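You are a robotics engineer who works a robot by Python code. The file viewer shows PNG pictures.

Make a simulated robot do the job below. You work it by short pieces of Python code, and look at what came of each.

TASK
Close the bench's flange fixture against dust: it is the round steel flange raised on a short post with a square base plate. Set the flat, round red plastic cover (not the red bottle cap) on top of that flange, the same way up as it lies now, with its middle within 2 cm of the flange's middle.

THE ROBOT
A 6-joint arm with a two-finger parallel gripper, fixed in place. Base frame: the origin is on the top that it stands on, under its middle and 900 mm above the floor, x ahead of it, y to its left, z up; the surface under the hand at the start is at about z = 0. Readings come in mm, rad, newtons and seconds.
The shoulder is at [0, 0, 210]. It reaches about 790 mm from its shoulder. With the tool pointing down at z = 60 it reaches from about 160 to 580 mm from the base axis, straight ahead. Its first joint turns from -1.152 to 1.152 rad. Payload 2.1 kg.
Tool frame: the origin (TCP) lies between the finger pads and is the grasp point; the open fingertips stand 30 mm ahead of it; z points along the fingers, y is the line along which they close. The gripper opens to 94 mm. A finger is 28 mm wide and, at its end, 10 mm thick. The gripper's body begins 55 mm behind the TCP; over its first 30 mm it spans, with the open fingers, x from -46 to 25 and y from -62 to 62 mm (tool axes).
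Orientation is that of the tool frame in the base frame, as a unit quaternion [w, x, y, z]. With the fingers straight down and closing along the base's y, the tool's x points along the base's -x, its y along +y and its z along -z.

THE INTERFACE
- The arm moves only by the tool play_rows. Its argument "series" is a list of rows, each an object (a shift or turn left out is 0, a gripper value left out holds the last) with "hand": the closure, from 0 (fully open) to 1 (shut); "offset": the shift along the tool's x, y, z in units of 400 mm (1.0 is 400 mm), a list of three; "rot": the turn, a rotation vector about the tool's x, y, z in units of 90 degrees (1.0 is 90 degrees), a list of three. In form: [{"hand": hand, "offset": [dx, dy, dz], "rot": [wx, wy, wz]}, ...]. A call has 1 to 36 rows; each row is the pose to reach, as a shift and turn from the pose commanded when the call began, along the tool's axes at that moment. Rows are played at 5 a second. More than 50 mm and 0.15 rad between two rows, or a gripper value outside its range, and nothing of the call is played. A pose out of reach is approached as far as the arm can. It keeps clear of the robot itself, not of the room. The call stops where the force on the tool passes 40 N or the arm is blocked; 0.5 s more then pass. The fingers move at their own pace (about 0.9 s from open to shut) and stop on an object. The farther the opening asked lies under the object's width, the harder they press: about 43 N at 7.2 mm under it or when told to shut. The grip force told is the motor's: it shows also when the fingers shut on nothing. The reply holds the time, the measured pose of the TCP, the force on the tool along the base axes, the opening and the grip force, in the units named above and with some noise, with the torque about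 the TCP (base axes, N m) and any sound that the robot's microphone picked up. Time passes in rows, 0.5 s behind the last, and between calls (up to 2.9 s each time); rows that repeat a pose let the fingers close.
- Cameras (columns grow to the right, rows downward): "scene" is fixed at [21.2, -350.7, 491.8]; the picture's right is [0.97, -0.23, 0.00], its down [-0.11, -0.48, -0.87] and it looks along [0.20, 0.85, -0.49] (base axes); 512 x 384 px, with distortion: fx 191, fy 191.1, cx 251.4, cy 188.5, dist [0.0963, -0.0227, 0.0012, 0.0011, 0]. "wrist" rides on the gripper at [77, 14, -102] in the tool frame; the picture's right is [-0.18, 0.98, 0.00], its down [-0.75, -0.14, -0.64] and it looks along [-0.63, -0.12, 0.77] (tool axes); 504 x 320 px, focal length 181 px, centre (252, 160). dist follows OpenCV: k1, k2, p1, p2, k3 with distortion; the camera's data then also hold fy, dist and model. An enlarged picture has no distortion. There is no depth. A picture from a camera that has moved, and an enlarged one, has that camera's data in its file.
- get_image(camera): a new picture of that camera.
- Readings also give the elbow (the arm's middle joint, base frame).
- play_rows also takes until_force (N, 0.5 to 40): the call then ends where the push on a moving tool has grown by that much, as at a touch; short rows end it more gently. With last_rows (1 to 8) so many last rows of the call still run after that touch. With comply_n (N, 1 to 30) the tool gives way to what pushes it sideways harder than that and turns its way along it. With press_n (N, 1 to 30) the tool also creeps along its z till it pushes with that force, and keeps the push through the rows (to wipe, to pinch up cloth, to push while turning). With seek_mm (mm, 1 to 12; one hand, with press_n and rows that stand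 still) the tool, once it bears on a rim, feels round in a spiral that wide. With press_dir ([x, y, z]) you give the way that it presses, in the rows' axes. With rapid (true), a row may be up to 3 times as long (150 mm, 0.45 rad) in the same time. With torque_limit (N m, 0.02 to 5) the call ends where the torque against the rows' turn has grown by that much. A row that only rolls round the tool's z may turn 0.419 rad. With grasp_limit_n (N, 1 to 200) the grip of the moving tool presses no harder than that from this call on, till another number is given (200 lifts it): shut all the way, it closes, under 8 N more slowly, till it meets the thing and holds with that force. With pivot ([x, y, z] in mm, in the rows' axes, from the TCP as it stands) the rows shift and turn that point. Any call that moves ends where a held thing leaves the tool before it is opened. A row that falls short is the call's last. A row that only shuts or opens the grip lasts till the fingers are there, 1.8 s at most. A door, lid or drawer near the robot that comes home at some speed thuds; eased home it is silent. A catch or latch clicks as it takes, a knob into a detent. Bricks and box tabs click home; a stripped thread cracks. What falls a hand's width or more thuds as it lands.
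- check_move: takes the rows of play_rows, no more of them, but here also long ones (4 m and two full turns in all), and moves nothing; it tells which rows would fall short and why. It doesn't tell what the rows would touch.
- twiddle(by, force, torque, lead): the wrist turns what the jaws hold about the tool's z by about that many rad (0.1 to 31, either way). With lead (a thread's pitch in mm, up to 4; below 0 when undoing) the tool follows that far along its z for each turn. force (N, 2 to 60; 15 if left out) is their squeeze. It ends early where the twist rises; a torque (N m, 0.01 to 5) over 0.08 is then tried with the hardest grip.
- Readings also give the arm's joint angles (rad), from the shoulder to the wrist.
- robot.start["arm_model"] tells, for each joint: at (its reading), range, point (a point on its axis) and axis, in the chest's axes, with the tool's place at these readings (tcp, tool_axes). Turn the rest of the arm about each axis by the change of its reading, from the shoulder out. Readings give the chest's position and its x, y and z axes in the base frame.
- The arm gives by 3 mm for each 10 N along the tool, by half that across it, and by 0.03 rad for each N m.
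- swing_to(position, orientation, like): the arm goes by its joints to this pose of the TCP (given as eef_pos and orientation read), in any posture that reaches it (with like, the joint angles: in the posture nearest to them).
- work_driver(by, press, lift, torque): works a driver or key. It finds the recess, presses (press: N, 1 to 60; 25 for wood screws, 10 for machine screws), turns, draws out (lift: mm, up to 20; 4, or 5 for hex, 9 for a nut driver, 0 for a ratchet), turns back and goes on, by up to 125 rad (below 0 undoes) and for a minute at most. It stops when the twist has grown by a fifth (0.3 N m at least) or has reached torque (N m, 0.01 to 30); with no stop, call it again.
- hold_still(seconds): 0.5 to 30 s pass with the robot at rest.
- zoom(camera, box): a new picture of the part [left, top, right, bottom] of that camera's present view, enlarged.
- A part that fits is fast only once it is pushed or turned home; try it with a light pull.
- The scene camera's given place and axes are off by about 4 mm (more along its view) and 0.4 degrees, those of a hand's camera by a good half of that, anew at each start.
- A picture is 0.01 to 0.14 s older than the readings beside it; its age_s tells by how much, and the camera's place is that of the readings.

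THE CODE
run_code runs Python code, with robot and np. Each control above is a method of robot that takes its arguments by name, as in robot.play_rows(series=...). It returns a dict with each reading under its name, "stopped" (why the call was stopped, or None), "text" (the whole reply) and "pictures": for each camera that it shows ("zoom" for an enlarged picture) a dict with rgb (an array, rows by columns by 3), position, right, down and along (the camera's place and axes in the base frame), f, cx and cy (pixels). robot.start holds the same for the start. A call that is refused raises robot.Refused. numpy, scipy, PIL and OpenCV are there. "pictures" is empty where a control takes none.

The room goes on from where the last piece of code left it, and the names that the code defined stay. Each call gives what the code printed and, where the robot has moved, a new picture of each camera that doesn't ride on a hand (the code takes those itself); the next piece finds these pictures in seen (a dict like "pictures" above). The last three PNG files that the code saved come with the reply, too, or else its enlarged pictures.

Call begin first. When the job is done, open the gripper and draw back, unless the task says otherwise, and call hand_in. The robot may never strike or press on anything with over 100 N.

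Request:
begin()

```text
The code runs in /workdir/runs/start0.
time_s: 0.0
eef_pos: [284.9, 78.4, 320.8]
orientation: [0.0, -0.001, 1.0, 0.0]
contact_force: [0.5, -0.1, -0.5]
moment: [-0.01, -0.02, 0.02]
width: 94.3
grip_force: 0.0
joint angles: [-0.265, -0.19, 0.0, 1.321, 0.0, 1.569, 0.264]
elbow: [-48.3, -11.2, 455.1]
chest position: [-0.4, -0.7, 209.6]
chest axes: [[1.0, 0.0004, 0.0], [-0.0004, 1.0, 0.0], [0.0, 0.0, 1.0]]
at 0 s; pictures: scene
```

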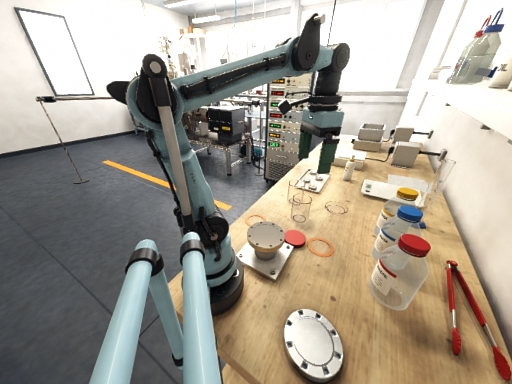

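```python
from PIL import Image
print(robot.start.keys())
print(robot.start['arm_model'])
z=robot.zoom(camera='scene',box=[220,180,360,285])
Image.fromarray(z['pictures']['zoom']['rgb']).save('z.png')
w=robot.get_image(camera='wrist')
p=w['pictures']['wrist']
print({k:v for k,v in p.items() if k!='rgb'})
Image.fromarray(p['rgb']).resize((1008,640),Image.LANCZOS).save('w.png')
print({k:v for k,v in z['pictures']['zoom'].items() if k!='rgb'})
print({k:v for k,v in robot.start['pictures']['scene'].items() if k!='rgb'})
```

```text
dict_keys(['stopped', 'text', 'time_s', 'eef_pos', 'orientation', 'contact_force', 'moment', 'width', 'grip_force', 'joint angles', 'elbow', 'chest position', 'chest axes', 'pictures', 'arm_model'])
{'at': [-0.26459, -0.19024, 0.0, 1.32104, 0.0007, 1.56992, 0.26372], 'range': [[-1.11701, 1.11701], [-0.90757, 1.46608], [0.0, 0.0], [0.48869, 2.9147], [-2.86234, 2.86234], [-2.00713, 2.00713], [-3.00197, 3.00197]], 'point': [[0.0, 0.0, -110.0], [0.0, 0.0, 0.0], [-13.7, -3.7, 73.7], [-45.6, -12.4, 245.5], [188.2, 51.0, 307.3], [284.7, 77.1, 307.3], [284.7, 77.2, 246.3]], 'axis': [[0.0, 0.0, -1.0], [0.0, 0.0, 0.0], [0.0, 0.0, 0.0], [0.0, 0.0, 0.0], [0.9652, 0.2615, 0.0], [-0.2615, 0.9652, 0.0007], [0.0007, 0.0009, -1.0]], 'slides': [False, False, False, False, False, False, False], 'tcp': [284.8, 77.3, 111.3], 'tool_axes': [[-1.0, -0.001, -0.0007], [-0.001, 1.0, 0.0009], [0.0007, 0.0009, -1.0]]}
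{'position': array([206.4,  91.4, 423.5]), 'right': array([0.1834, 0.9831, 0.001 ]), 'down': array([ 0.7524, -0.141 ,  0.6435]), 'along': array([ 0.6327, -0.1174, -0.7654]), 'f': 181.0, 'cx': 252.0, 'cy': 160.0, 'age_s': 0.023}
{'position': array([  21.2, -350.7,  491.8]), 'right': array([ 0.9735, -0.2286,  0.    ]), 'down': array([-0.1125, -0.4792, -0.8704]), 'along': array([ 0.199 ,  0.8474, -0.4923]), 'f': 714.4, 'cx': 117.1, 'cy': 31.8, 'age_s': 0.043}
{'position': array([  21.2, -350.7,  491.8]), 'right': array([ 0.9735, -0.2286,  0.    ]), 'down': array([-0.1125, -0.4792, -0.8704]), 'along': array([ 0.199 ,  0.8474, -0.4923]), 'f': 191.0, 'cx': 251.4, 'cy': 188.5, 'fy': 191.1, 'dist': array([ 0.0963, -0.0227,  0.0012,  0.0011,  0.    ]), 'model': 'radial', 'age_s': 0.043}
at 0 s; pictures: z.png, w.png
```

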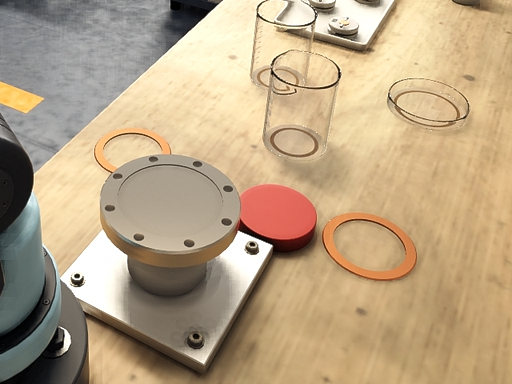

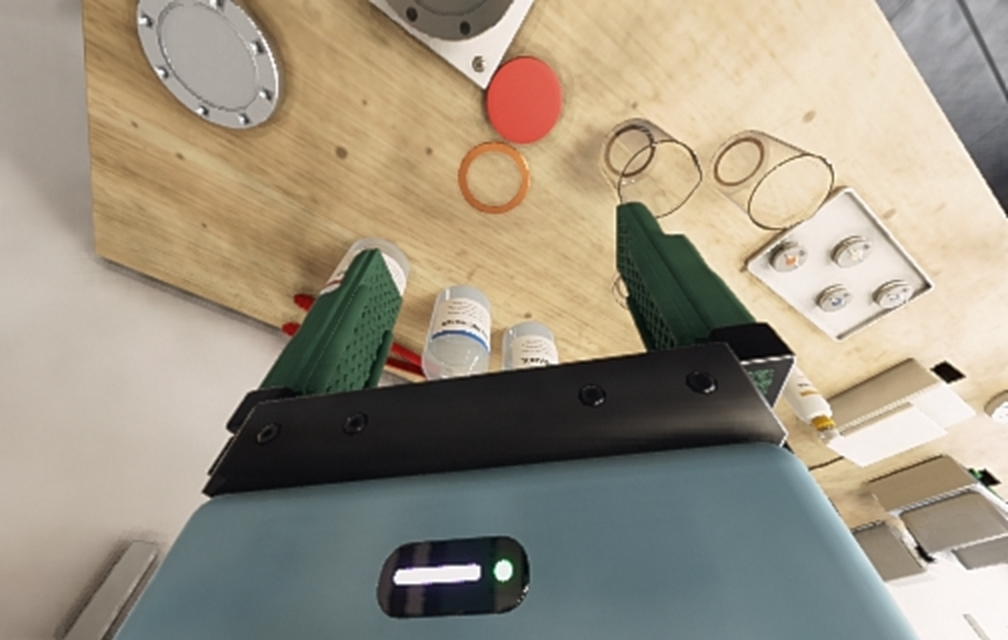

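```python
import cv2
from scipy.spatial.transform import Rotation as R
def ray(p,u,v):
    if 'dist' in p:
        K=np.array([[p['f'],0,p['cx']],[0,p.get('fy',p['f']),p['cy']],[0,0,1]])
        x,y=cv2.undistortPoints(np.array([[[u,v]]],float),K,np.array(p['dist']))[0,0]
    else:
        x,y=(u-p['cx'])/p['f'],(v-p['cy'])/p['f']
    d=np.array(p['along'])+x*np.array(p['right'])+y*np.array(p['down'])
    return np.array(p['position']),d/np.linalg.norm(d)
def onz(p,u,v,z):
    o,d=ray(p,u,v); return o+d*(z-o[2])/d[2]
def tri(rs):
    A=np.zeros((3,3));b=np.zeros(3)
    for o,d in rs:
        M=np.eye(3)-np.outer(d,d);A+=M;b+=M@o
    x=np.linalg.solve(A,b)
    return x,[float(np.linalg.norm(np.cross(x-o,d))) for o,d in rs]
def proj(p,X):
    d=np.array(X)-p['position']
    return np.array([p['cx']+p['f']*d@p['right']/(d@p['along']),p['cy']+p['f']*d@p['down']/(d@p['along'])])
S0=z['pictures']['zoom'];W0=p
print('cover',tri([ray(S0,278,211),ray(W0,262,50)]))
print('ring',tri([ray(S0,369,246),ray(W0,247,88.5)]))
print('bolt',tri([ray(S0,252,245),ray(W0,239,32)]))
for zz in (60,80,100): print(onz(S0,170,201,zz))
zw=robot.zoom(camera='wrist',box=[170,0,370,127])
Image.fromarray(zw['pictures']['zoom']['rgb']).save('zw.png')
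zs=robot.zoom(camera='scene',box=[235,210,325,280])
S1=zs['pictures']['zoom'];ZW0=zw['pictures']['zoom']
Image.fromarray(S1['rgb']).save('zs.png')
for q in (S1,ZW0): print({k:v for k,v in q.items() if k!='rgb'},q['rgb'].shape)
```

```text
cover (array([275.00993626,  97.60317324,  21.47383642]), [4.374776989920625, 4.3747769899206315])
ring (array([346.34871979,  53.36015922,   3.71232751]), [3.9616735988640346, 3.961673598864101])
bolt (array([236.85925279,  61.707266  ,  23.39700291]), [1.935898089604695, 1.9358980896047182])
[172.32045484  92.55607343  60.        ]
[165.32089695  72.025454    80.        ]
[158.32133906  51.49483458 100.        ]
{'position': array([  21.2, -350.7,  491.8]), 'right': array([ 0.9735, -0.2286,  0.    ]), 'down': array([-0.1125, -0.4792, -0.8704]), 'along': array([ 0.199 ,  0.8474, -0.4923]), 'f': 1072.9, 'cx': 98.5, 'cy': -118.7, 'age_s': 0.043} (384, 512, 3)
{'position': array([206.4,  91.4, 423.5]), 'right': array([0.1834, 0.9831, 0.001 ]), 'down': array([ 0.7524, -0.141 ,  0.6435]), 'along': array([ 0.6327, -0.1174, -0.7654]), 'f': 456.1, 'cx': 206.6, 'cy': 403.1, 'age_s': 0.023} (320, 504, 3)
at 0 s; pictures: zw.png, zs.png
```

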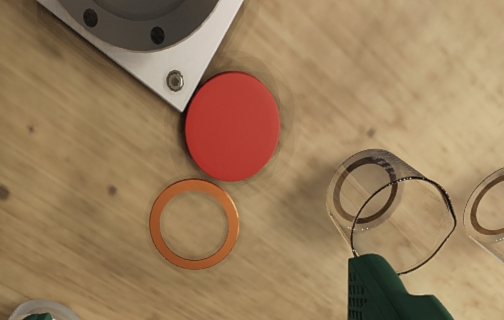

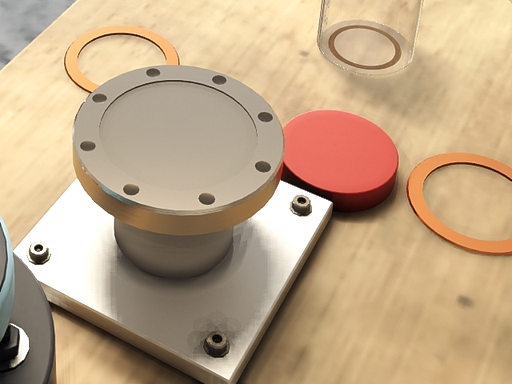

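```python
def q2R(q): return R.from_quat([q[1],q[2],q[3],q[0]])
def R2q(r):
    q=r.as_quat(); return [q[3],q[0],q[1],q[2]]
DOWN=R.from_matrix(np.array([[-1,0,0],[0,1,0],[0,0,-1]]).T)
def ori(yaw,pitch=0):
    return R.from_euler('z',yaw,degrees=True)*R.from_euler('y',pitch,degrees=True)*DOWN
cmd={'p':np.array(robot.start['eef_pos'],float),'r':q2R(robot.start['orientation'])}
def rows_to(P,Rt,step=25,astep=0.1,hand=None,hold=0):
    P=np.array(P,float)
    d=cmd['r'].inv().apply(P-cmd['p']); rv=(cmd['r'].inv()*Rt).as_rotvec()
    n=max(1,int(np.ceil(np.linalg.norm(d)/step)),int(np.ceil(np.linalg.norm(rv)/astep)))
    rows=[]
    for i in list(range(1,n+1))+[n]*hold:
        row={'offset':(d*i/n/400).tolist(),'rot':(rv*i/n/(np.pi/2)).tolist()}
        if hand is not None: row['hand']=hand
        rows.append(row)
    return rows
def show(r):
    print({k:r.get(k) for k in ('stopped','time_s','eef_pos','orientation','contact_force','moment','width','grip_force','joint angles')})
def go(P,Rt=None,step=25,astep=0.1,hand=None,hold=1,**kw):
    Rt=cmd['r'] if Rt is None else Rt
    rows=rows_to(P,Rt,step,astep,hand,hold)
    r=robot.play_rows(series=rows,**kw)
    if r['stopped']:
        cmd['p']=np.array(r['eef_pos'],float);cmd['r']=q2R(r['orientation'])
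        print(r['text'])
    else:
        cmd['p']=np.array(P,float);cmd['r']=Rt
        show(r)
    return r
def wpic(name,s=2):
    p=robot.get_image(camera='wrist')['pictures']['wrist']
    Image.fromarray(p['rgb']).resize((504*s,320*s),Image.LANCZOS).save(name); return p
def zpic(cam,box,name):
    p=robot.zoom(camera=cam,box=box)['pictures']['zoom']
    Image.fromarray(p['rgb']).save(name); return p
for uv in [(182,112),(243,0),(37,0)]: print(onz(ZW0,*uv,14))
for uv in [(333,202),(225,378),(15,262)]: print(onz(S1,*uv,14))
for uv in [(185,125),(280,125),(232,71),(232,181)]: print(onz(ZW0,*uv,17))
rows=rows_to([220,70,260],ori(0,15))
print(robot.check_move(series=rows)['text'])
```

```text
[256.048108    63.39602676  14.        ]
[200.9874846  117.69853851  14.        ]
[175.57120513 -18.56197192  14.        ]
[261.31391803  64.69940231  14.        ]
[160.8694815  -31.22417226  14.        ]
[70.89003556 63.8874093  14.        ]
[264.41823067  64.01995101  17.        ]
[277.8428347  135.92050662  17.        ]
[237.71981339 104.5826131   17.        ]
[310.60784479  93.66444334  17.        ]
every row is in reach
at 0 s; pictures: scene
```

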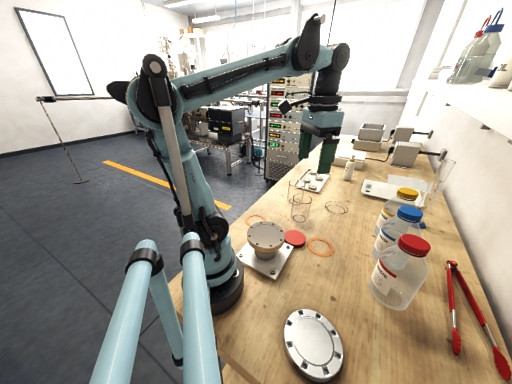

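```python
r=go([220,70,250],ori(0,15))
W1=wpic('w.png')
print({k:v for k,v in W1.items() if k!='rgb'})
ZW1=zpic('wrist',[140,0,380,152],'zw.png')
```

```text
{'stopped': None, 'time_s': 1.3, 'eef_pos': [219.2, 67.4, 252.0], 'orientation': [-0.13, 0.0, 0.992, 0.002], 'contact_force': [0.6, 0.6, -0.2], 'moment': [-0.01, -0.02, -0.02], 'width': 94.3, 'grip_force': 0.0, 'joint angles': [-0.246, -0.29, 0.0, 1.607, 0.068, 1.824, 0.255]}
{'position': array([170.1,  83.9, 370.7]), 'right': array([ 0.18  ,  0.9826, -0.0459]), 'down': array([ 0.8943, -0.144 ,  0.4237]), 'along': array([ 0.4098, -0.1172, -0.9046]), 'f': 181.0, 'cx': 252.0, 'cy': 160.0, 'age_s': 0.029}
at 1 s; pictures: scene, w.png, zw.png
```

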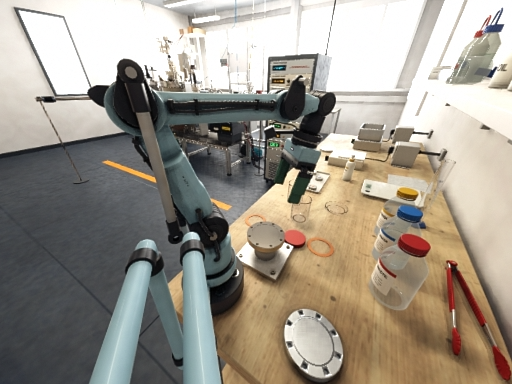

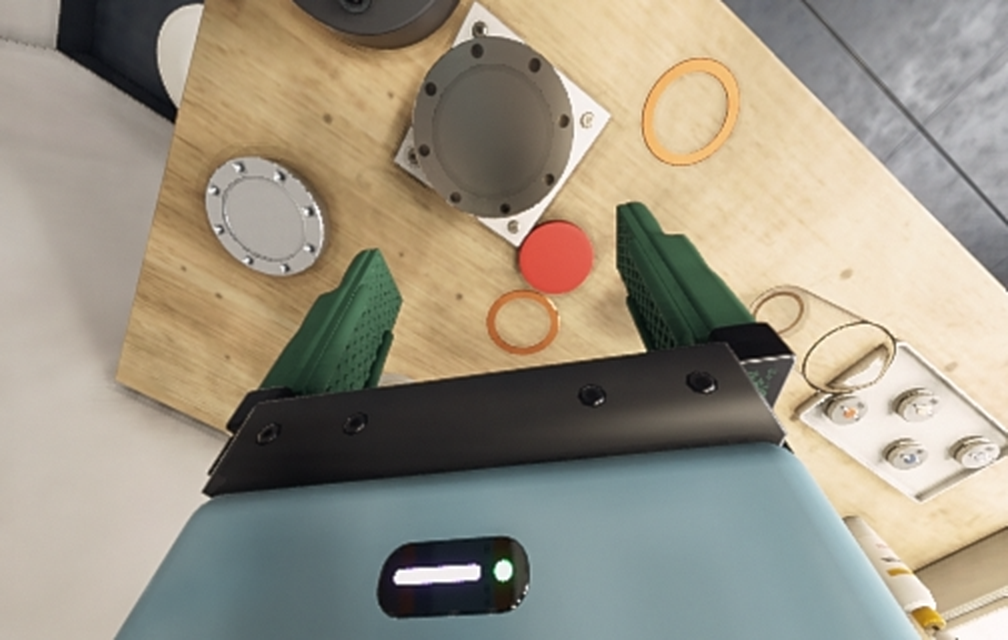

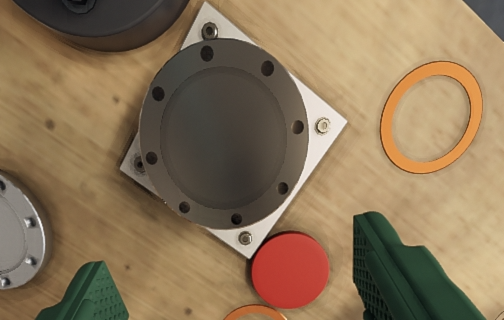

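```python
a=[(87,146),(99,98),(153,73),(220,80),(265,117),(263,166),(207,199),(131,189)]
b=[(207,54),(267,68),(298,127),(283,188),(236,218),(184,207),(152,158),(158,94)]
H=[]
for s,t in zip(a,b):
    x,e=tri([ray(S1,*s),ray(ZW1,*t)]);H.append(x);print(x.round(1),np.round(e,1))
H=np.array(H);print('flange',H.mean(0),np.linalg.norm(H-H.mean(0),axis=1))
print('corner',tri([ray(S1,333,202),ray(ZW1,250,258),ray(ZW0,182,112)]))
print('corner2',tri([ray(S1,225,378),ray(ZW1,120,168)]))
print('cover',tri([ray(S1,338,152),ray(ZW1,290.5,270),ray(ZW0,232,126)]))
for uv in [(250,258),(348,121),(206,1),(120,168)]: print(onz(ZW1,*uv,14))
def redmask(p):
    im=p['rgb'].astype(int)
    return ((im[...,0]>1.9*im[...,1])&(im[...,0]>1.9*im[...,2])&(im[...,0]>120)&(abs(im[...,1]-im[...,2])<25)).astype(np.uint8)
def circ(P):
    A=np.c_[2*P[:,:2],np.ones(len(P))];s=np.linalg.lstsq(A,(P[:,:2]**2).sum(1),rcond=None)[0]
    r=np.sqrt(s[2]+s[0]**2+s[1]**2);return s[:2],r,np.std(np.linalg.norm(P[:,:2]-s[:2],axis=1))
def coverfit(p,zz):
    cs,_=cv2.findContours(redmask(p),cv2.RETR_EXTERNAL,cv2.CHAIN_APPROX_NONE)
    c=max(cs,key=cv2.contourArea)[:,0]
    return circ(np.array([onz(p,u,v,zz) for u,v in c]))
for zz in (12,16,20): print(zz,coverfit(ZW0,zz),coverfit(ZW1,zz))
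print('ring',onz(ZW0,195,224,1),onz(ZW0,195,178,1),onz(ZW0,195,269,1),onz(ZW0,150,224,1),onz(ZW0,240,224,1))
print('beaker',tri([ray(S0,295,141),ray(ZW0,367,190)]),tri([ray(S0,305,69),ray(ZW0,404,226)]))
```

```text
[110.6  64.1  91.9] [1.8 1.8]
[124.8  98.4  93.1] [2.1 2.1]
[159.8 113.2  92.2] [2.5 2.5]
[194.9  99.1  91.4] [3.1 3.1]
[208.8  64.   91.2] [3.1 3.1]
[194.7  29.2  91.3] [2.8 2.8]
[160.1  15.2  90.5] [2.5 2.5]
[125.1  29.3  91.7] [2.1 2.1]
flange [159.85431211  64.06195976  91.64804785] [49.28157558 49.0714229  49.16158171 49.59423693 48.95260225 49.31903219
 48.92486103 49.14485416]
corner (array([256.69624551,  64.23336154,  15.07464153]), [3.9374737418094976, 3.5720942053185043, 1.0898011037509212])
corner2 (array([158.56361857, -32.22818986,  16.19393986]), [1.721782937744562, 1.7217829377445948])
cover (array([273.84663983,  99.90850887,  17.69564374]), [5.523635165082804, 3.745779747637517, 2.2524775694020827])
[253.87299373  66.16427176  14.        ]
[156.96580731 162.71848038  14.        ]
[60.32864988 65.49232455 14.        ]
[156.85567961 -32.36546896  14.        ]
12 (array([275.20788365,  99.17137341]), np.float64(36.496318644855926), np.float64(0.32409094458510646)) (array([274.32070528, 101.37000141]), np.float64(36.59253093427537), np.float64(0.45616437219916134))
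16 (array([274.53903423,  99.0958315 ]), np.float64(36.141554915621555), np.float64(0.32094060733519064)) (array([273.1585006 , 101.17518679]), np.float64(36.184473717277946), np.float64(0.4510775099499389))
20 (array([273.87018481,  99.0202896 ]), np.float64(35.78679118638838), np.float64(0.31779027008527516)) (array([271.99629591, 100.98037216]), np.float64(35.77641650027963), np.float64(0.4459906477007145))
ring [344.41739691  55.28161707   1.        ] [306.54336572  62.99369259   1.        ] [386.45111363  46.72252824   1.        ] [336.89574485  15.03763287   1.        ] [351.94050693  95.5334019    1.        ]
beaker (array([345.15630006, 204.81805818,   7.97690975]), [4.0988503013206605, 4.098850301320693]) (array([344.80822985, 206.29437094,  99.01565276]), [4.131727654598198, 4.13172765459829])
at 1 s; pictures: none, as the robot has not moved
```

```python
def chk(seq):
    rows=[]
    for P,Rt in seq:
        d=cmd['r'].inv().apply(np.array(P,float)-cmd['p']); rv=(cmd['r'].inv()*Rt).as_rotvec()
        rows.append({'offset':(d/400).tolist(),'rot':(rv/(np.pi/2)).tolist()})
    return robot.check_move(series=rows)['text']
for yaw in (13,-30,-60,60,90):
    print(yaw,chk([([274,100,170],ori(13)),([274,100,33],ori(13)),([274,100,160],ori(13)),([274,100,160],ori(yaw)),([159,65,160],ori(yaw)),([159,65,120],ori(yaw)),([159,65,220],ori(yaw))]))
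print([onz(ZW0,*uv,99) for uv in [(352,232),(456,220),(412,178),(398,274)]])
zr=zpic('scene',[265,85,355,205],'zr.png')
```

```text
13 every row is in reach
-30 every row is in reach
-60 every row is in reach
60 every row is in reach
90 every row is in reach
[array([338.23769026, 171.64676805,  99.        ]), array([343.07017758, 242.60714991,  99.        ]), array([309.50461219, 209.77982254,  99.        ]), array([376.57553743, 206.19801654,  99.        ])]
at 1 s; pictures: scene, zr.png
```

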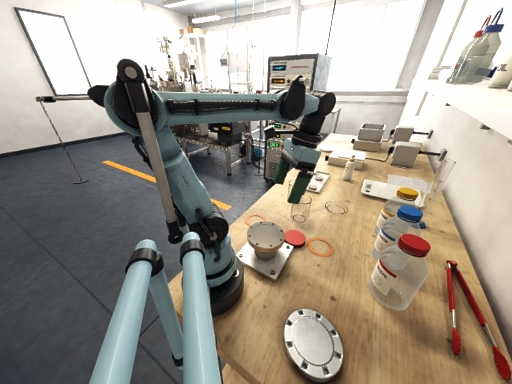

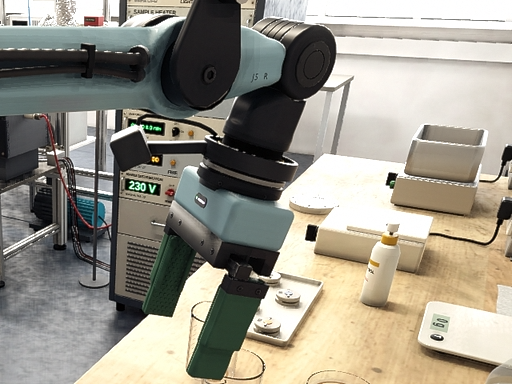

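```python
go([274,100,200],ori(13))
r=go([274,100,140],ori(13),step=15,hold=3)
W2=wpic('w.png')
for zz in (12,16,20): print(zz,coverfit(W2,zz))
zs=zpic('scene',[230,150,370,270],'zs.png')
```

```text
{'stopped': None, 'time_s': 2.5, 'eef_pos': [274.2, 98.4, 200.8], 'orientation': [0.002, -0.113, 0.994, 0.0], 'contact_force': [-0.6, 1.3, -0.2], 'moment': [0.02, -0.01, 0.03], 'width': 94.3, 'grip_force': 0.0, 'joint angles': [-0.347, -0.213, 0.0, 1.803, -0.002, 1.567, 0.119]}
{'stopped': None, 'time_s': 4.0, 'eef_pos': [274.8, 100.1, 141.1], 'orientation': [0.002, -0.112, 0.994, 0.0], 'contact_force': [-0.6, 0.4, -0.6], 'moment': [0.02, 0.01, 0.01], 'width': 94.3, 'grip_force': 0.1, 'joint angles': [-0.347, -0.11, 0.0, 2.079, 0.0, 1.567, 0.122]}
12 (array([275.45989821,  97.90653555]), np.float64(35.97368287203195), np.float64(0.6498646516871665))
16 (array([274.06128887,  97.87169987]), np.float64(35.349139766614385), np.float64(0.6385822792620419))
20 (array([272.66267952,  97.83686418]), np.float64(34.72459666119723), np.float64(0.6272999068369178))
at 4 s; pictures: scene, w.png, zs.png
```

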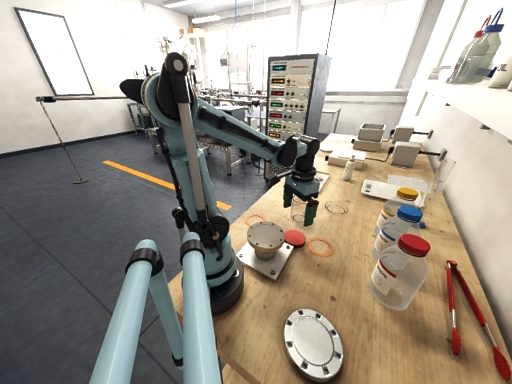

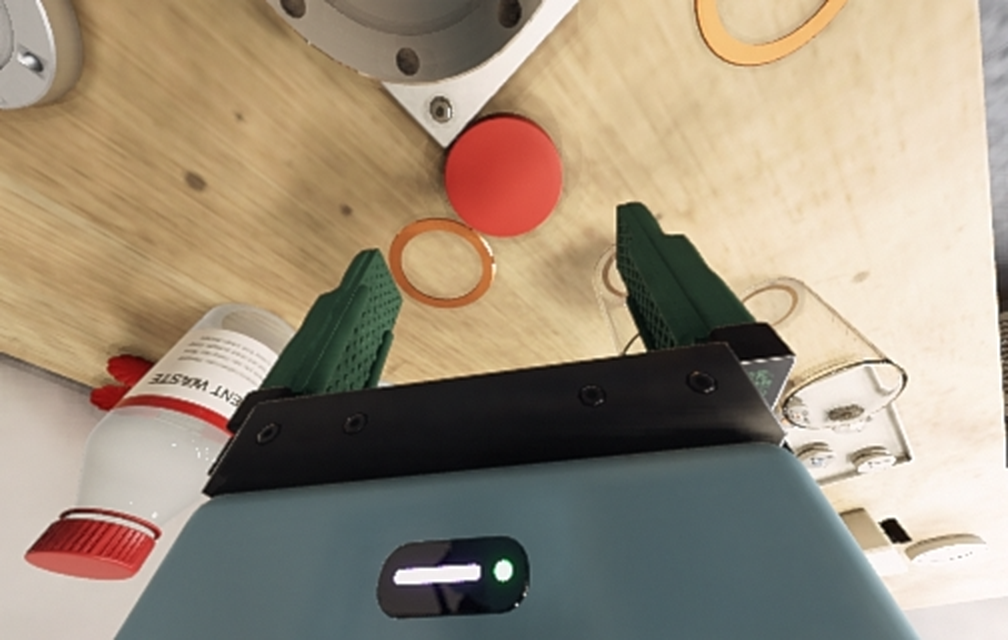

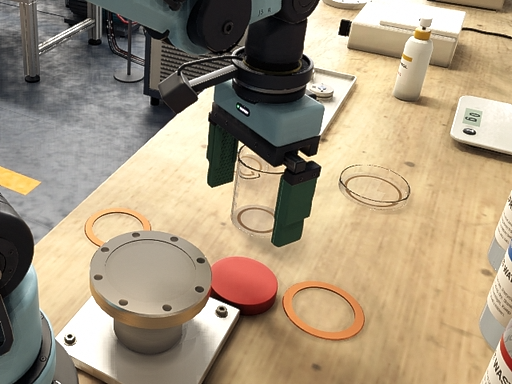

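```python
r=go([274,98.5,65],ori(13),step=10,hold=3,until_force=4)
W3=wpic('w.png')
for zz in (12,16,20): print(zz,coverfit(W3,zz))
zs=zpic('scene',[240,175,350,270],'zs.png')
```

```text
{'stopped': None, 'time_s': 7.8, 'eef_pos': [274.9, 97.9, 65.0], 'orientation': [0.002, -0.112, 0.994, 0.0], 'contact_force': [0.0, 0.4, 0.0], 'moment': [0.01, -0.03, 0.01], 'width': 94.3, 'grip_force': 0.1, 'joint angles': [-0.342, 0.14, 0.0, 2.471, 0.0, 1.567, 0.115]}
12 (array([275.5403516 , 101.08171134]), np.float64(36.185011757034054), np.float64(0.7775544349034716))
16 (array([273.43717508, 100.93221654]), np.float64(35.2493941291863), np.float64(0.7574496014218056))
20 (array([271.33399857, 100.78272174]), np.float64(34.31377650133845), np.float64(0.7373447679401369))
at 8 s; pictures: scene, w.png, zs.png
```

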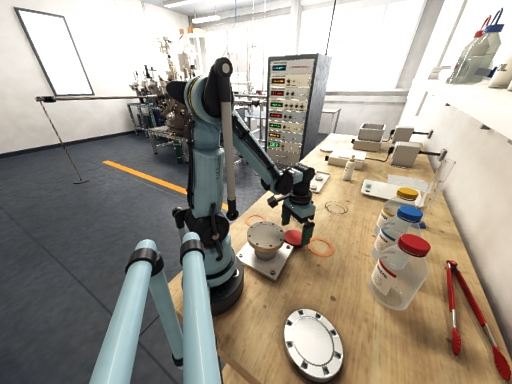

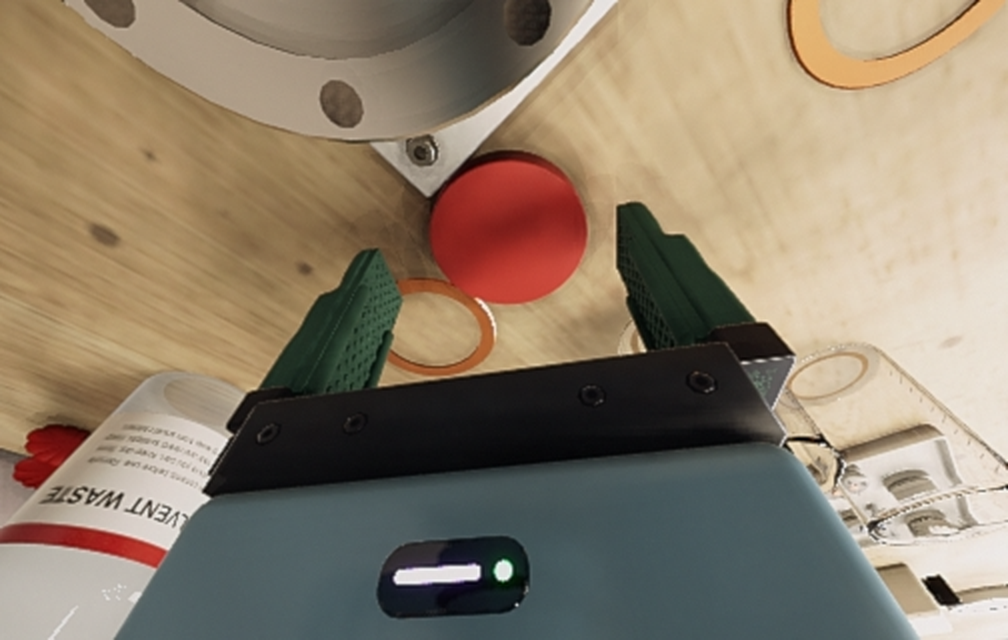

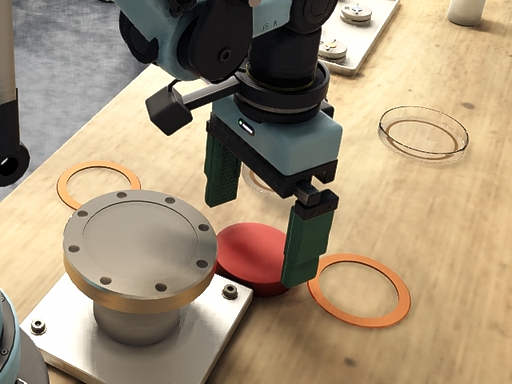

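```python
r=go([273.7,100,34.5],ori(13),step=5,hold=3,until_force=4)
W4=wpic('w.png')
for zz in (12,16,20): print(zz,coverfit(W4,zz))
zs=zpic('scene',[250,195,340,265],'zs.png')
```

```text
{'stopped': None, 'time_s': 10.0, 'eef_pos': [274.6, 99.3, 35.0], 'orientation': [0.002, -0.112, 0.994, 0.0], 'contact_force': [0.2, 0.0, -0.3], 'moment': [-0.02, 0.0, 0.02], 'width': 94.3, 'grip_force': 0.0, 'joint angles': [-0.346, 0.283, 0.0, 2.637, 0.0, 1.567, 0.12]}
12 (array([276.50674962, 100.87439829]), np.float64(32.422053783841434), np.float64(6.855760799196432))
16 (array([273.84202045, 100.73294644]), np.float64(31.37364460732286), np.float64(6.634070878446335))
20 (array([271.17729128, 100.5914946 ]), np.float64(30.325235430802163), np.float64(6.412380957696271))
at 10 s; pictures: scene, w.png, zs.png
```

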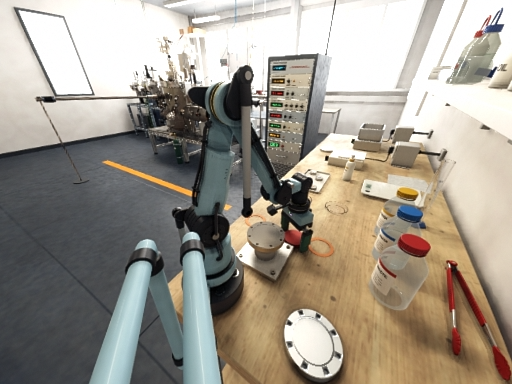

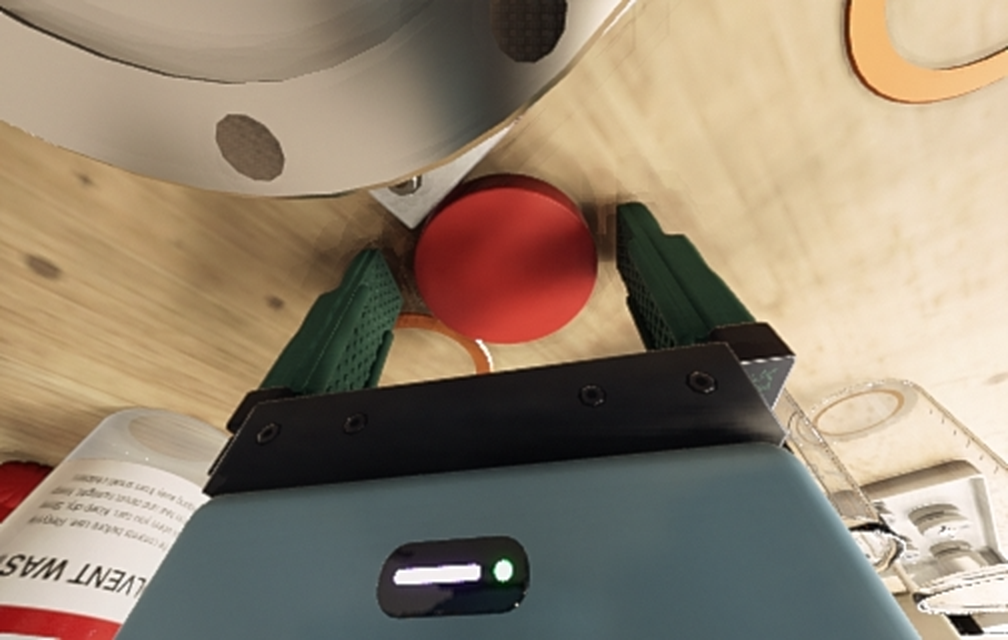

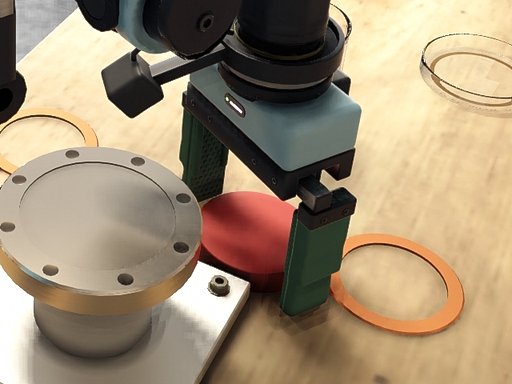

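```python
r=go([273.7,100,33],ori(13),step=5,hold=1,until_force=3)
r=robot.play_rows(series=[{'hand':1.0}]*8,grasp_limit_n=15);show(r);print(r['text'])
W5=wpic('w.png')
zs=zpic('scene',[250,195,340,265],'zs.png')
```

```text
{'stopped': None, 'time_s': 10.7, 'eef_pos': [274.0, 98.6, 33.5], 'orientation': [0.002, -0.112, 0.994, 0.0], 'contact_force': [-0.1, -0.4, 0.4], 'moment': [-0.02, 0.01, -0.06], 'width': 94.3, 'grip_force': 0.0, 'joint angles': [-0.346, 0.29, 0.0, 2.646, 0.0, 1.567, 0.12]}
{'stopped': None, 'time_s': 14.2, 'eef_pos': [274.0, 98.7, 33.5], 'orientation': [0.002, -0.112, 0.994, 0.0], 'contact_force': [0.5, 0.2, -0.4], 'moment': [0.01, -0.01, 0.0], 'width': 74.5, 'grip_force': 13.0, 'joint angles': [-0.346, 0.29, 0.0, 2.646, 0.0, 1.567, 0.12]}
time_s: 14.2
eef_pos: [274.0, 98.7, 33.5]
orientation: [0.002, -0.112, 0.994, 0.0]
contact_force: [0.5, 0.2, -0.4]
mean force: [0.07, -0.03, 0.02]
moment: [0.01, -0.01, 0.0]
width: 74.5
grip_force: 13.0
joint angles: [-0.346, 0.29, 0.0, 2.646, 0.0, 1.567, 0.12]
elbow: [65.7, 24.5, 449.7]
joints allow a turn about the tool's z of: [2.793, -2.967]
chest position: [-0.4, -0.7, 209.6]
chest axes: [[1.0, 0.0, 0.0], [0.0, 1.0, 0.0], [0.0, 0.0, 1.0]]
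at 14 s; pictures: scene, w.png, zs.png
```

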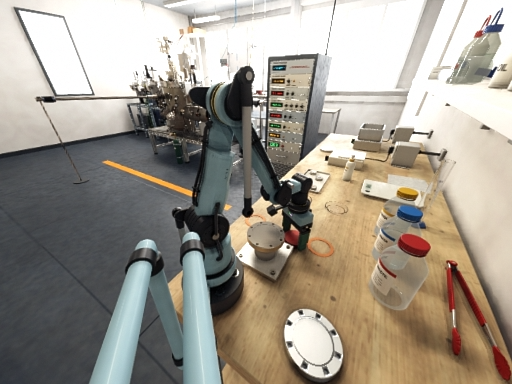

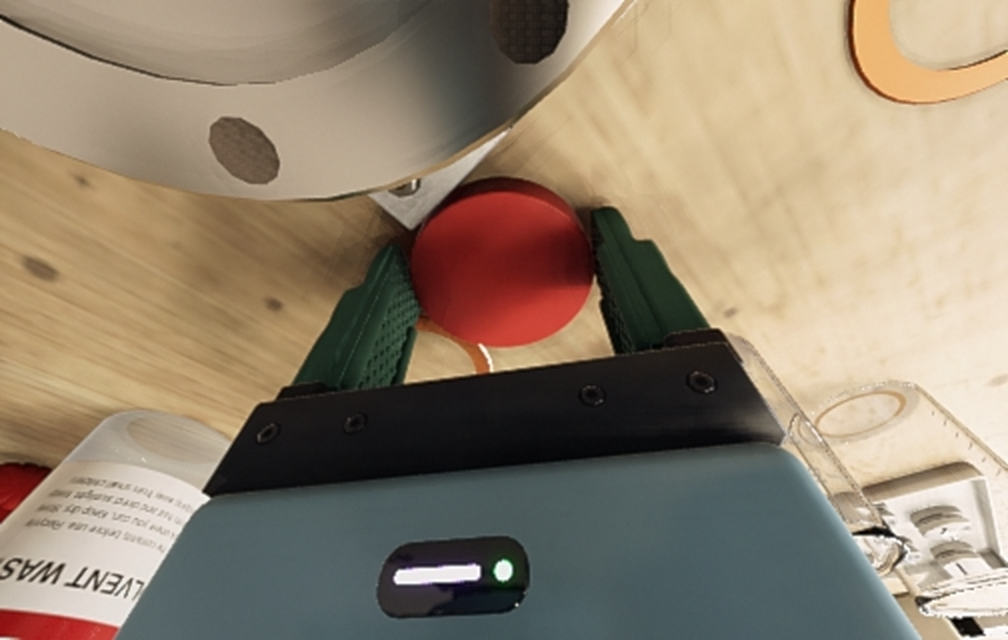

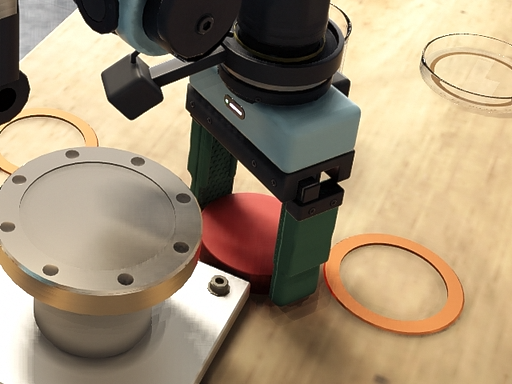

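```python
r=go([275,100.5,60],ori(13),step=5,hold=1,until_force=6)
if not r['stopped']:
    r=go([274,100,160],ori(13),step=12,hold=3)
W6=wpic('w.png')
zs=zpic('scene',[230,150,370,270],'zs.png')
```

```text
{'stopped': None, 'time_s': 15.8, 'eef_pos': [275.7, 100.5, 60.1], 'orientation': [0.002, -0.112, 0.994, 0.0], 'contact_force': [0.7, -0.1, -0.6], 'moment': [-0.01, -0.02, -0.03], 'width': 74.5, 'grip_force': 12.9, 'joint angles': [-0.347, 0.166, 0.0, 2.494, 0.0, 1.567, 0.122]}
{'stopped': None, 'time_s': 18.3, 'eef_pos': [274.3, 99.2, 161.1], 'orientation': [0.002, -0.112, 0.994, 0.0], 'contact_force': [-0.5, -0.5, -0.4], 'moment': [0.01, 0.03, -0.03], 'width': 74.5, 'grip_force': 13.0, 'joint angles': [-0.346, -0.154, 0.0, 1.984, 0.0, 1.567, 0.119]}
at 18 s; pictures: scene, w.png, zs.png
```

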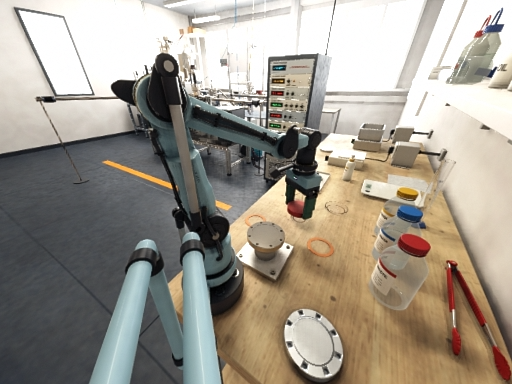

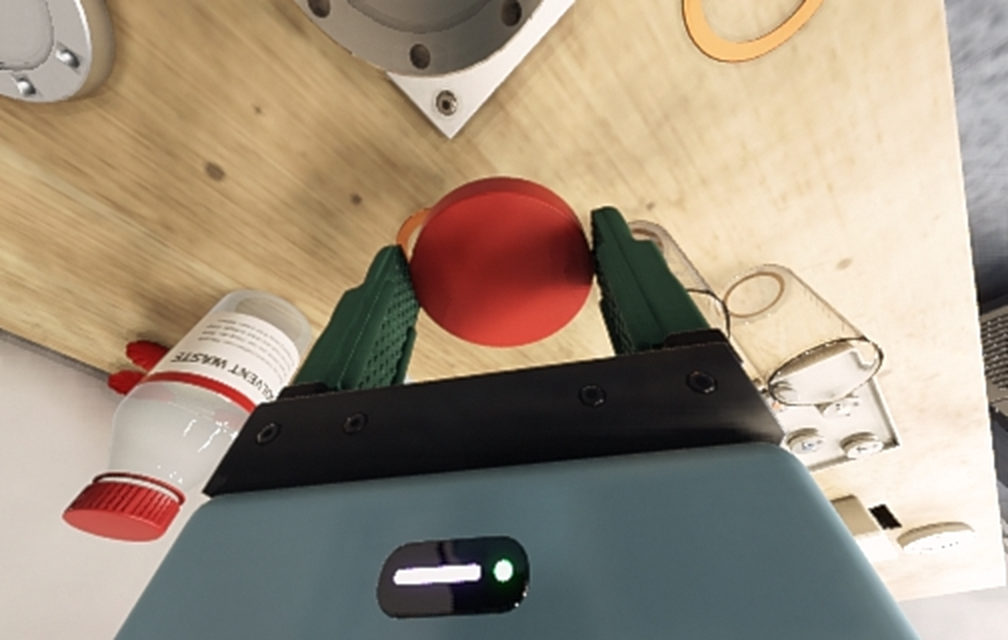

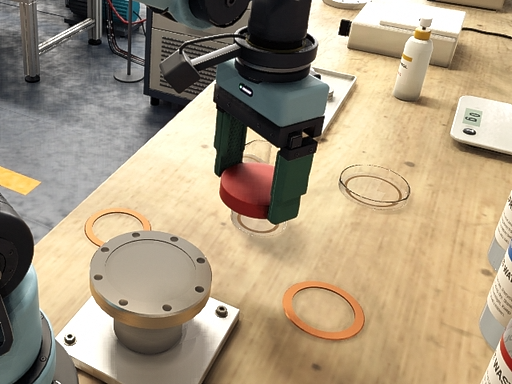

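```python
print(chk([([205,79,160],ori(-12)),([159,65,160],ori(-12)),([159,65,120],ori(-12))]))
r=go([205,79,160],ori(-12),step=10,astep=0.06,hold=3)
print(r['elbow'])
W7=wpic('w.png')
zs=zpic('scene',[60,50,340,290],'zs.png')
```

```text
every row is in reach
{'stopped': None, 'time_s': 20.6, 'eef_pos': [205.0, 77.2, 160.8], 'orientation': [-0.002, 0.105, 0.994, 0.003], 'contact_force': [0.0, 0.4, 0.5], 'moment': [0.02, 0.0, 0.01], 'width': 74.5, 'grip_force': 12.4, 'joint angles': [-0.356, -0.497, 0.0, 1.868, 0.005, 1.571, 0.565]}
[-110.3, -43.6, 432.3]
at 21 s; pictures: scene, w.png, zs.png
```

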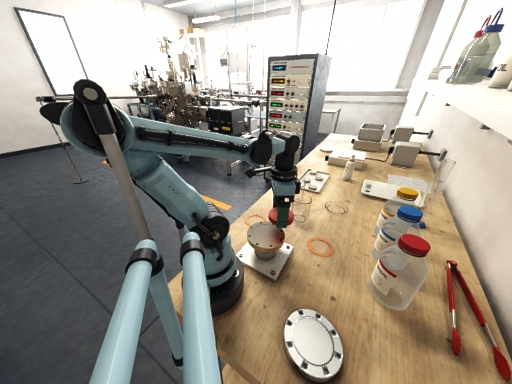

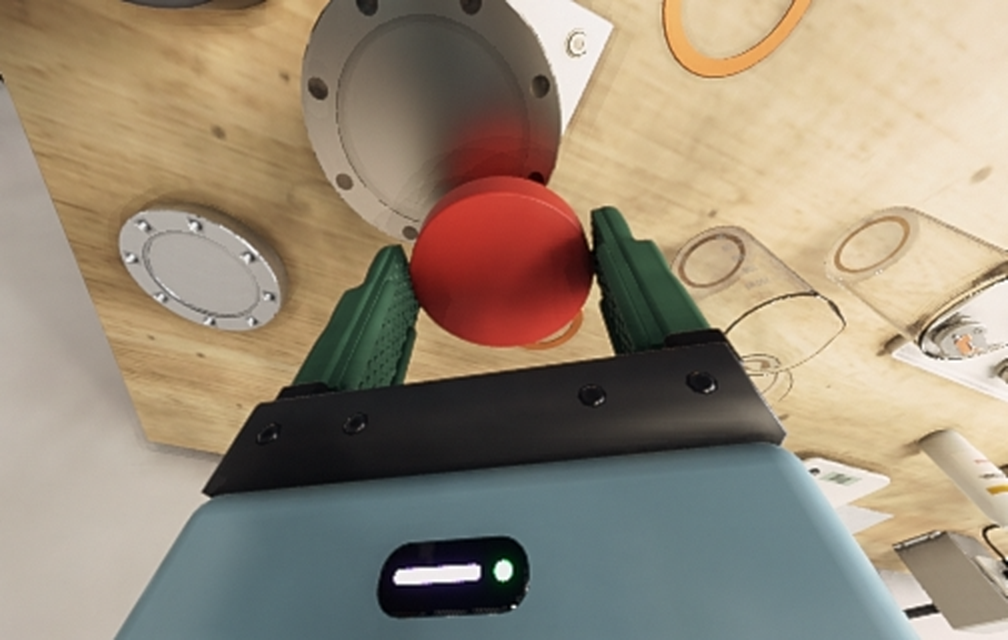

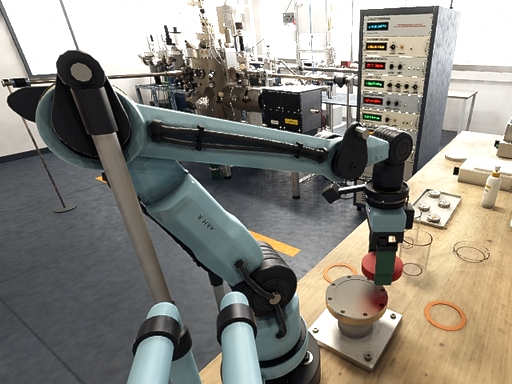

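```python
hs=[(367,4),(471,2),(541,86),(318,89),(344,182),(409,233)]
P=np.array([onz(W7,u/2-.25,v/2-.25,91) for u,v in hs]);print(P.round(1),circ(P))
r=go([180,71,155],ori(-12),step=5,hold=2,until_force=5)
print(r['elbow'])
zs=zpic('scene',[60,150,300,330],'zs.png')
```

```text
[[109.7  65.   91. ]
 [123.5  99.4  91. ]
 [157.  114.2  91. ]
 [123.5  31.2  91. ]
 [157.5  17.1  91. ]
 [191.3  31.1  91. ]] (array([157.78964415,  65.61636189]), np.float64(48.348817647872536), np.float64(0.2320209955445496))
{'stopped': None, 'time_s': 22.4, 'eef_pos': [180.0, 70.7, 156.7], 'orientation': [-0.002, 0.105, 0.994, 0.003], 'contact_force': [0.2, 0.0, -0.6], 'moment': [0.04, 0.02, 0.02], 'width': 74.5, 'grip_force': 13.3, 'joint angles': [-0.367, -0.644, 0.0, 1.806, 0.005, 1.571, 0.574]}
[-138.5, -51.9, 408.8]
at 22 s; pictures: scene, zs.png
```

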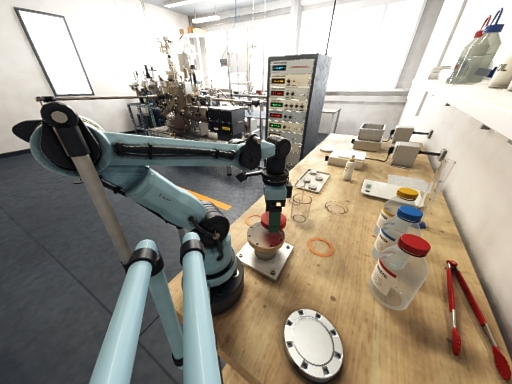

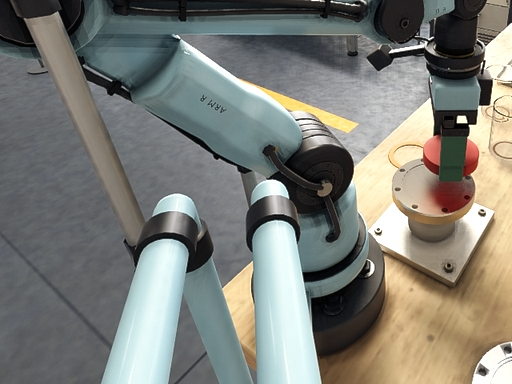

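```python
r=go([158.5,65.5,143],ori(-12),step=5,hold=3,until_force=5)
print(r['elbow'])
W8=wpic('w.png')
zs=zpic('scene',[225,190,315,265],'zs.png')
```

```text
{'stopped': None, 'time_s': 24.4, 'eef_pos': [159.8, 64.6, 143.1], 'orientation': [-0.002, 0.105, 0.994, 0.003], 'contact_force': [0.8, 1.0, 1.2], 'moment': [0.0, -0.01, 0.02], 'width': 74.5, 'grip_force': 12.9, 'joint angles': [-0.377, -0.764, 0.0, 1.778, 0.005, 1.571, 0.586]}
[-160.9, -61.8, 389.3]
at 24 s; pictures: scene, w.png, zs.png
```

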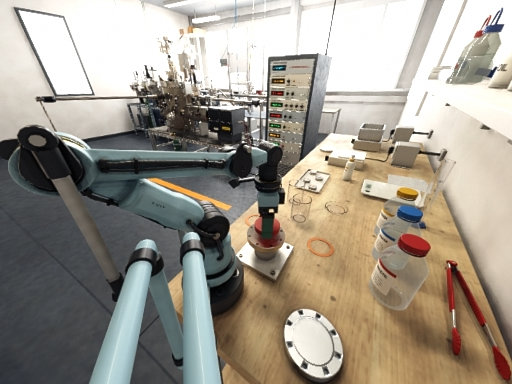

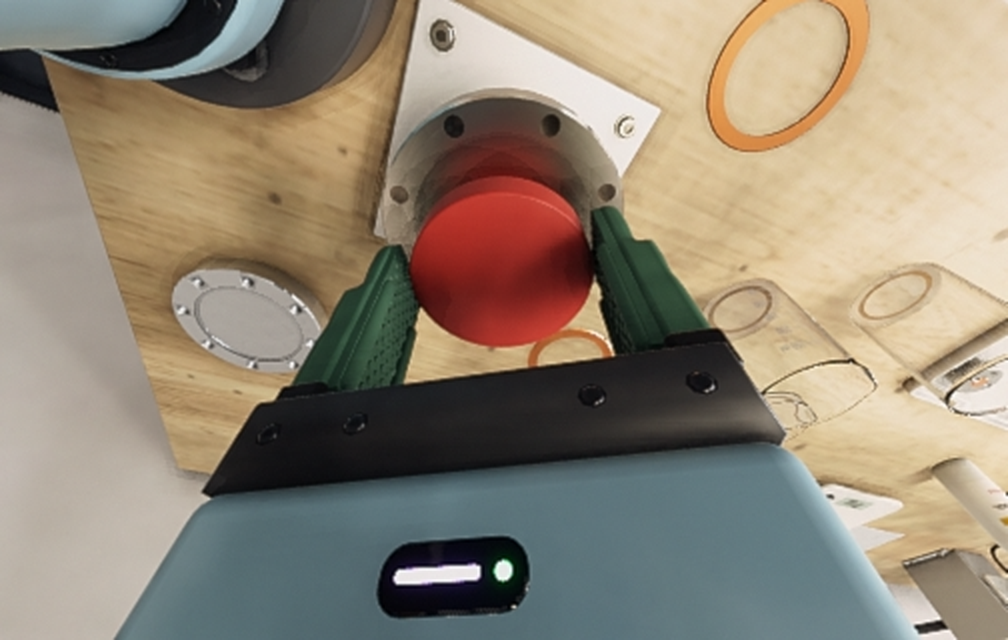

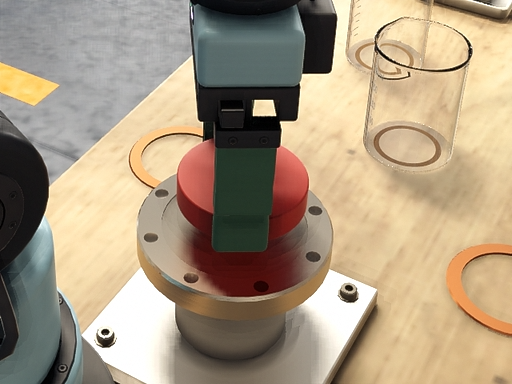

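```python
hs=[(454,126),(552,125),(607,192),(399,194)]
for zz in (88,91):
    P=np.array([onz(W8,u/2-.25,v/2-.25,zz) for u,v in hs]);print(zz,circ(P))
top=[(500,193),(450,205),(425,232),(418,290),(450,333),(500,346),(550,335),(586,296),(590,245),(560,207)]
for zz in (123,126,129):
    P=np.array([onz(W8,u/2-.25,v/2-.25,zz) for u,v in top]);print(zz,circ(P))
go([157.5,66,130],ori(-12),step=3,hold=2,until_force=3)
r=go([157.5,66,116],ori(-12),step=1,hold=2,until_force=3)
W9=wpic('w.png')
zs=zpic('scene',[225,190,315,265],'zs.png')
```

```text
88 (array([156.54438503,  64.74263088]), np.float64(49.62432305553197), np.float64(0.08249955012580017))
91 (array([155.18815847,  65.30326168]), np.float64(48.68624511497361), np.float64(0.0809400123162362))
123 (array([160.33342445,  63.03724192]), np.float64(36.425546654951326), np.float64(0.5425824251054522))
126 (array([158.50157099,  63.79785852]), np.float64(35.542146170190705), np.float64(0.529423595070558))
129 (array([156.66971752,  64.55847513]), np.float64(34.65874568543059), np.float64(0.5162647650356627))
{'stopped': None, 'time_s': 26.0, 'eef_pos': [158.0, 65.0, 129.6], 'orientation': [-0.002, 0.105, 0.994, 0.003], 'contact_force': [0.0, -0.7, 0.3], 'moment': [0.0, 0.07, 0.02], 'width': 74.5, 'grip_force': 13.3, 'joint angles': [-0.38, -0.749, 0.0, 1.843, 0.005, 1.571, 0.59]}
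time_s: 28.9
eef_pos: [157.9, 65.0, 119.4]
orientation: [-0.002, 0.105, 0.994, 0.002]
contact_force: [-0.4, 0.2, 0.7]
moment: [-0.04, 0.01, 0.02]
width: 74.5
grip_force: 12.5
joint angles: [-0.387, -0.721, 0.0, 1.902, 0.005, 1.571, 0.597]
elbow: [-153.0, -61.5, 396.2]
joints allow a turn about the tool's z of: [2.269, -3.491]
chest position: [-0.4, -0.7, 209.6]
chest axes: [[1.0, 0.0, 0.0], [0.0, 1.0, 0.0], [0.0, 0.0, 1.0]]
stopped in row 12: the force on the tool changed by as much as was asked; the commanded pose now lies on the row's line, as far along as the tool got
at 29 s; pictures: scene, w.png, zs.png
```

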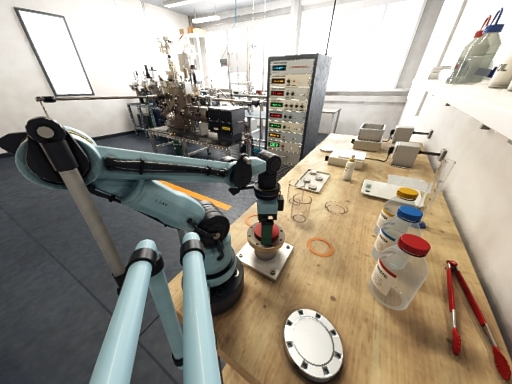

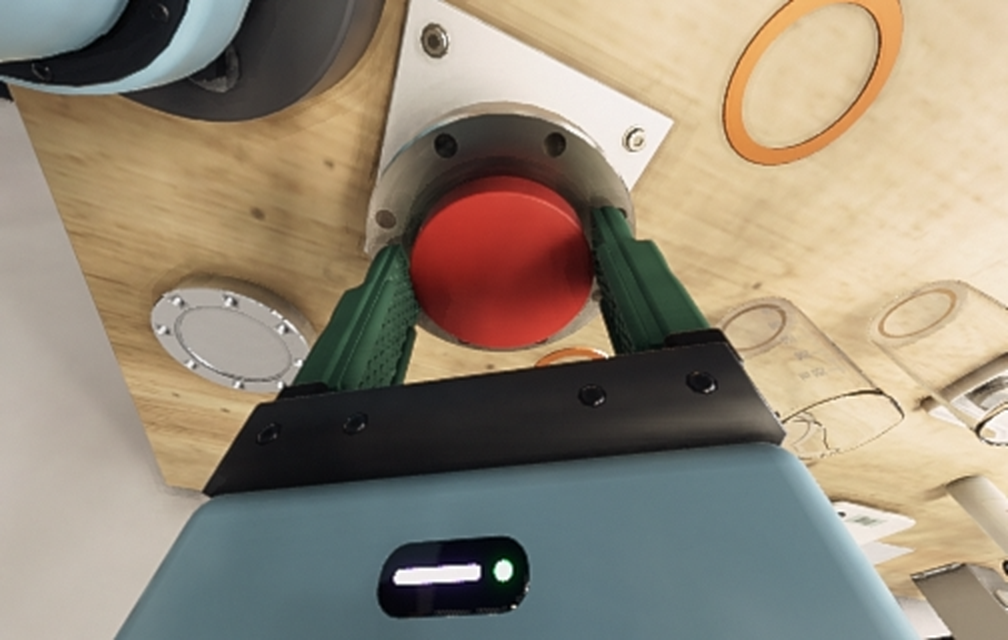

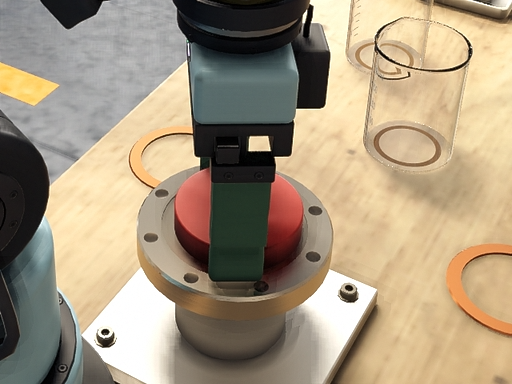

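```python
r=robot.play_rows(series=[{'hand':0.12}]*5);show(r)
Wa=wpic('wa.png')
p0=cmd['p'].copy()
r=go(p0+[0,0,4],step=2,hold=1,hand=0.08)
r=go(p0+[0,0,45],step=6,hold=2,hand=0.05,until_force=5)
W10=wpic('w.png')
zs=zpic('scene',[225,190,315,265],'zs.png')
```

```text
{'stopped': None, 'time_s': 30.4, 'eef_pos': [157.9, 65.0, 119.4], 'orientation': [-0.002, 0.105, 0.994, 0.002], 'contact_force': [-0.2, 1.3, 0.1], 'moment': [0.03, -0.05, -0.04], 'width': 82.7, 'grip_force': 0.1, 'joint angles': [-0.387, -0.721, 0.0, 1.904, 0.005, 1.571, 0.597]}
{'stopped': None, 'time_s': 31.1, 'eef_pos': [157.5, 65.5, 125.0], 'orientation': [-0.002, 0.105, 0.994, 0.002], 'contact_force': [-0.2, 0.4, 0.2], 'moment': [-0.01, 0.0, -0.01], 'width': 86.9, 'grip_force': 0.1, 'joint angles': [-0.387, -0.733, 0.0, 1.876, 0.005, 1.571, 0.597]}
{'stopped': None, 'time_s': 33.3, 'eef_pos': [157.7, 65.1, 167.1], 'orientation': [-0.002, 0.105, 0.994, 0.002], 'contact_force': [-0.1, 0.1, 0.8], 'moment': [-0.02, -0.02, -0.01], 'width': 89.8, 'grip_force': 0.0, 'joint angles': [-0.384, -0.792, 0.0, 1.663, 0.005, 1.571, 0.593]}
at 33 s; pictures: scene, wa.png, w.png, zs.png
```

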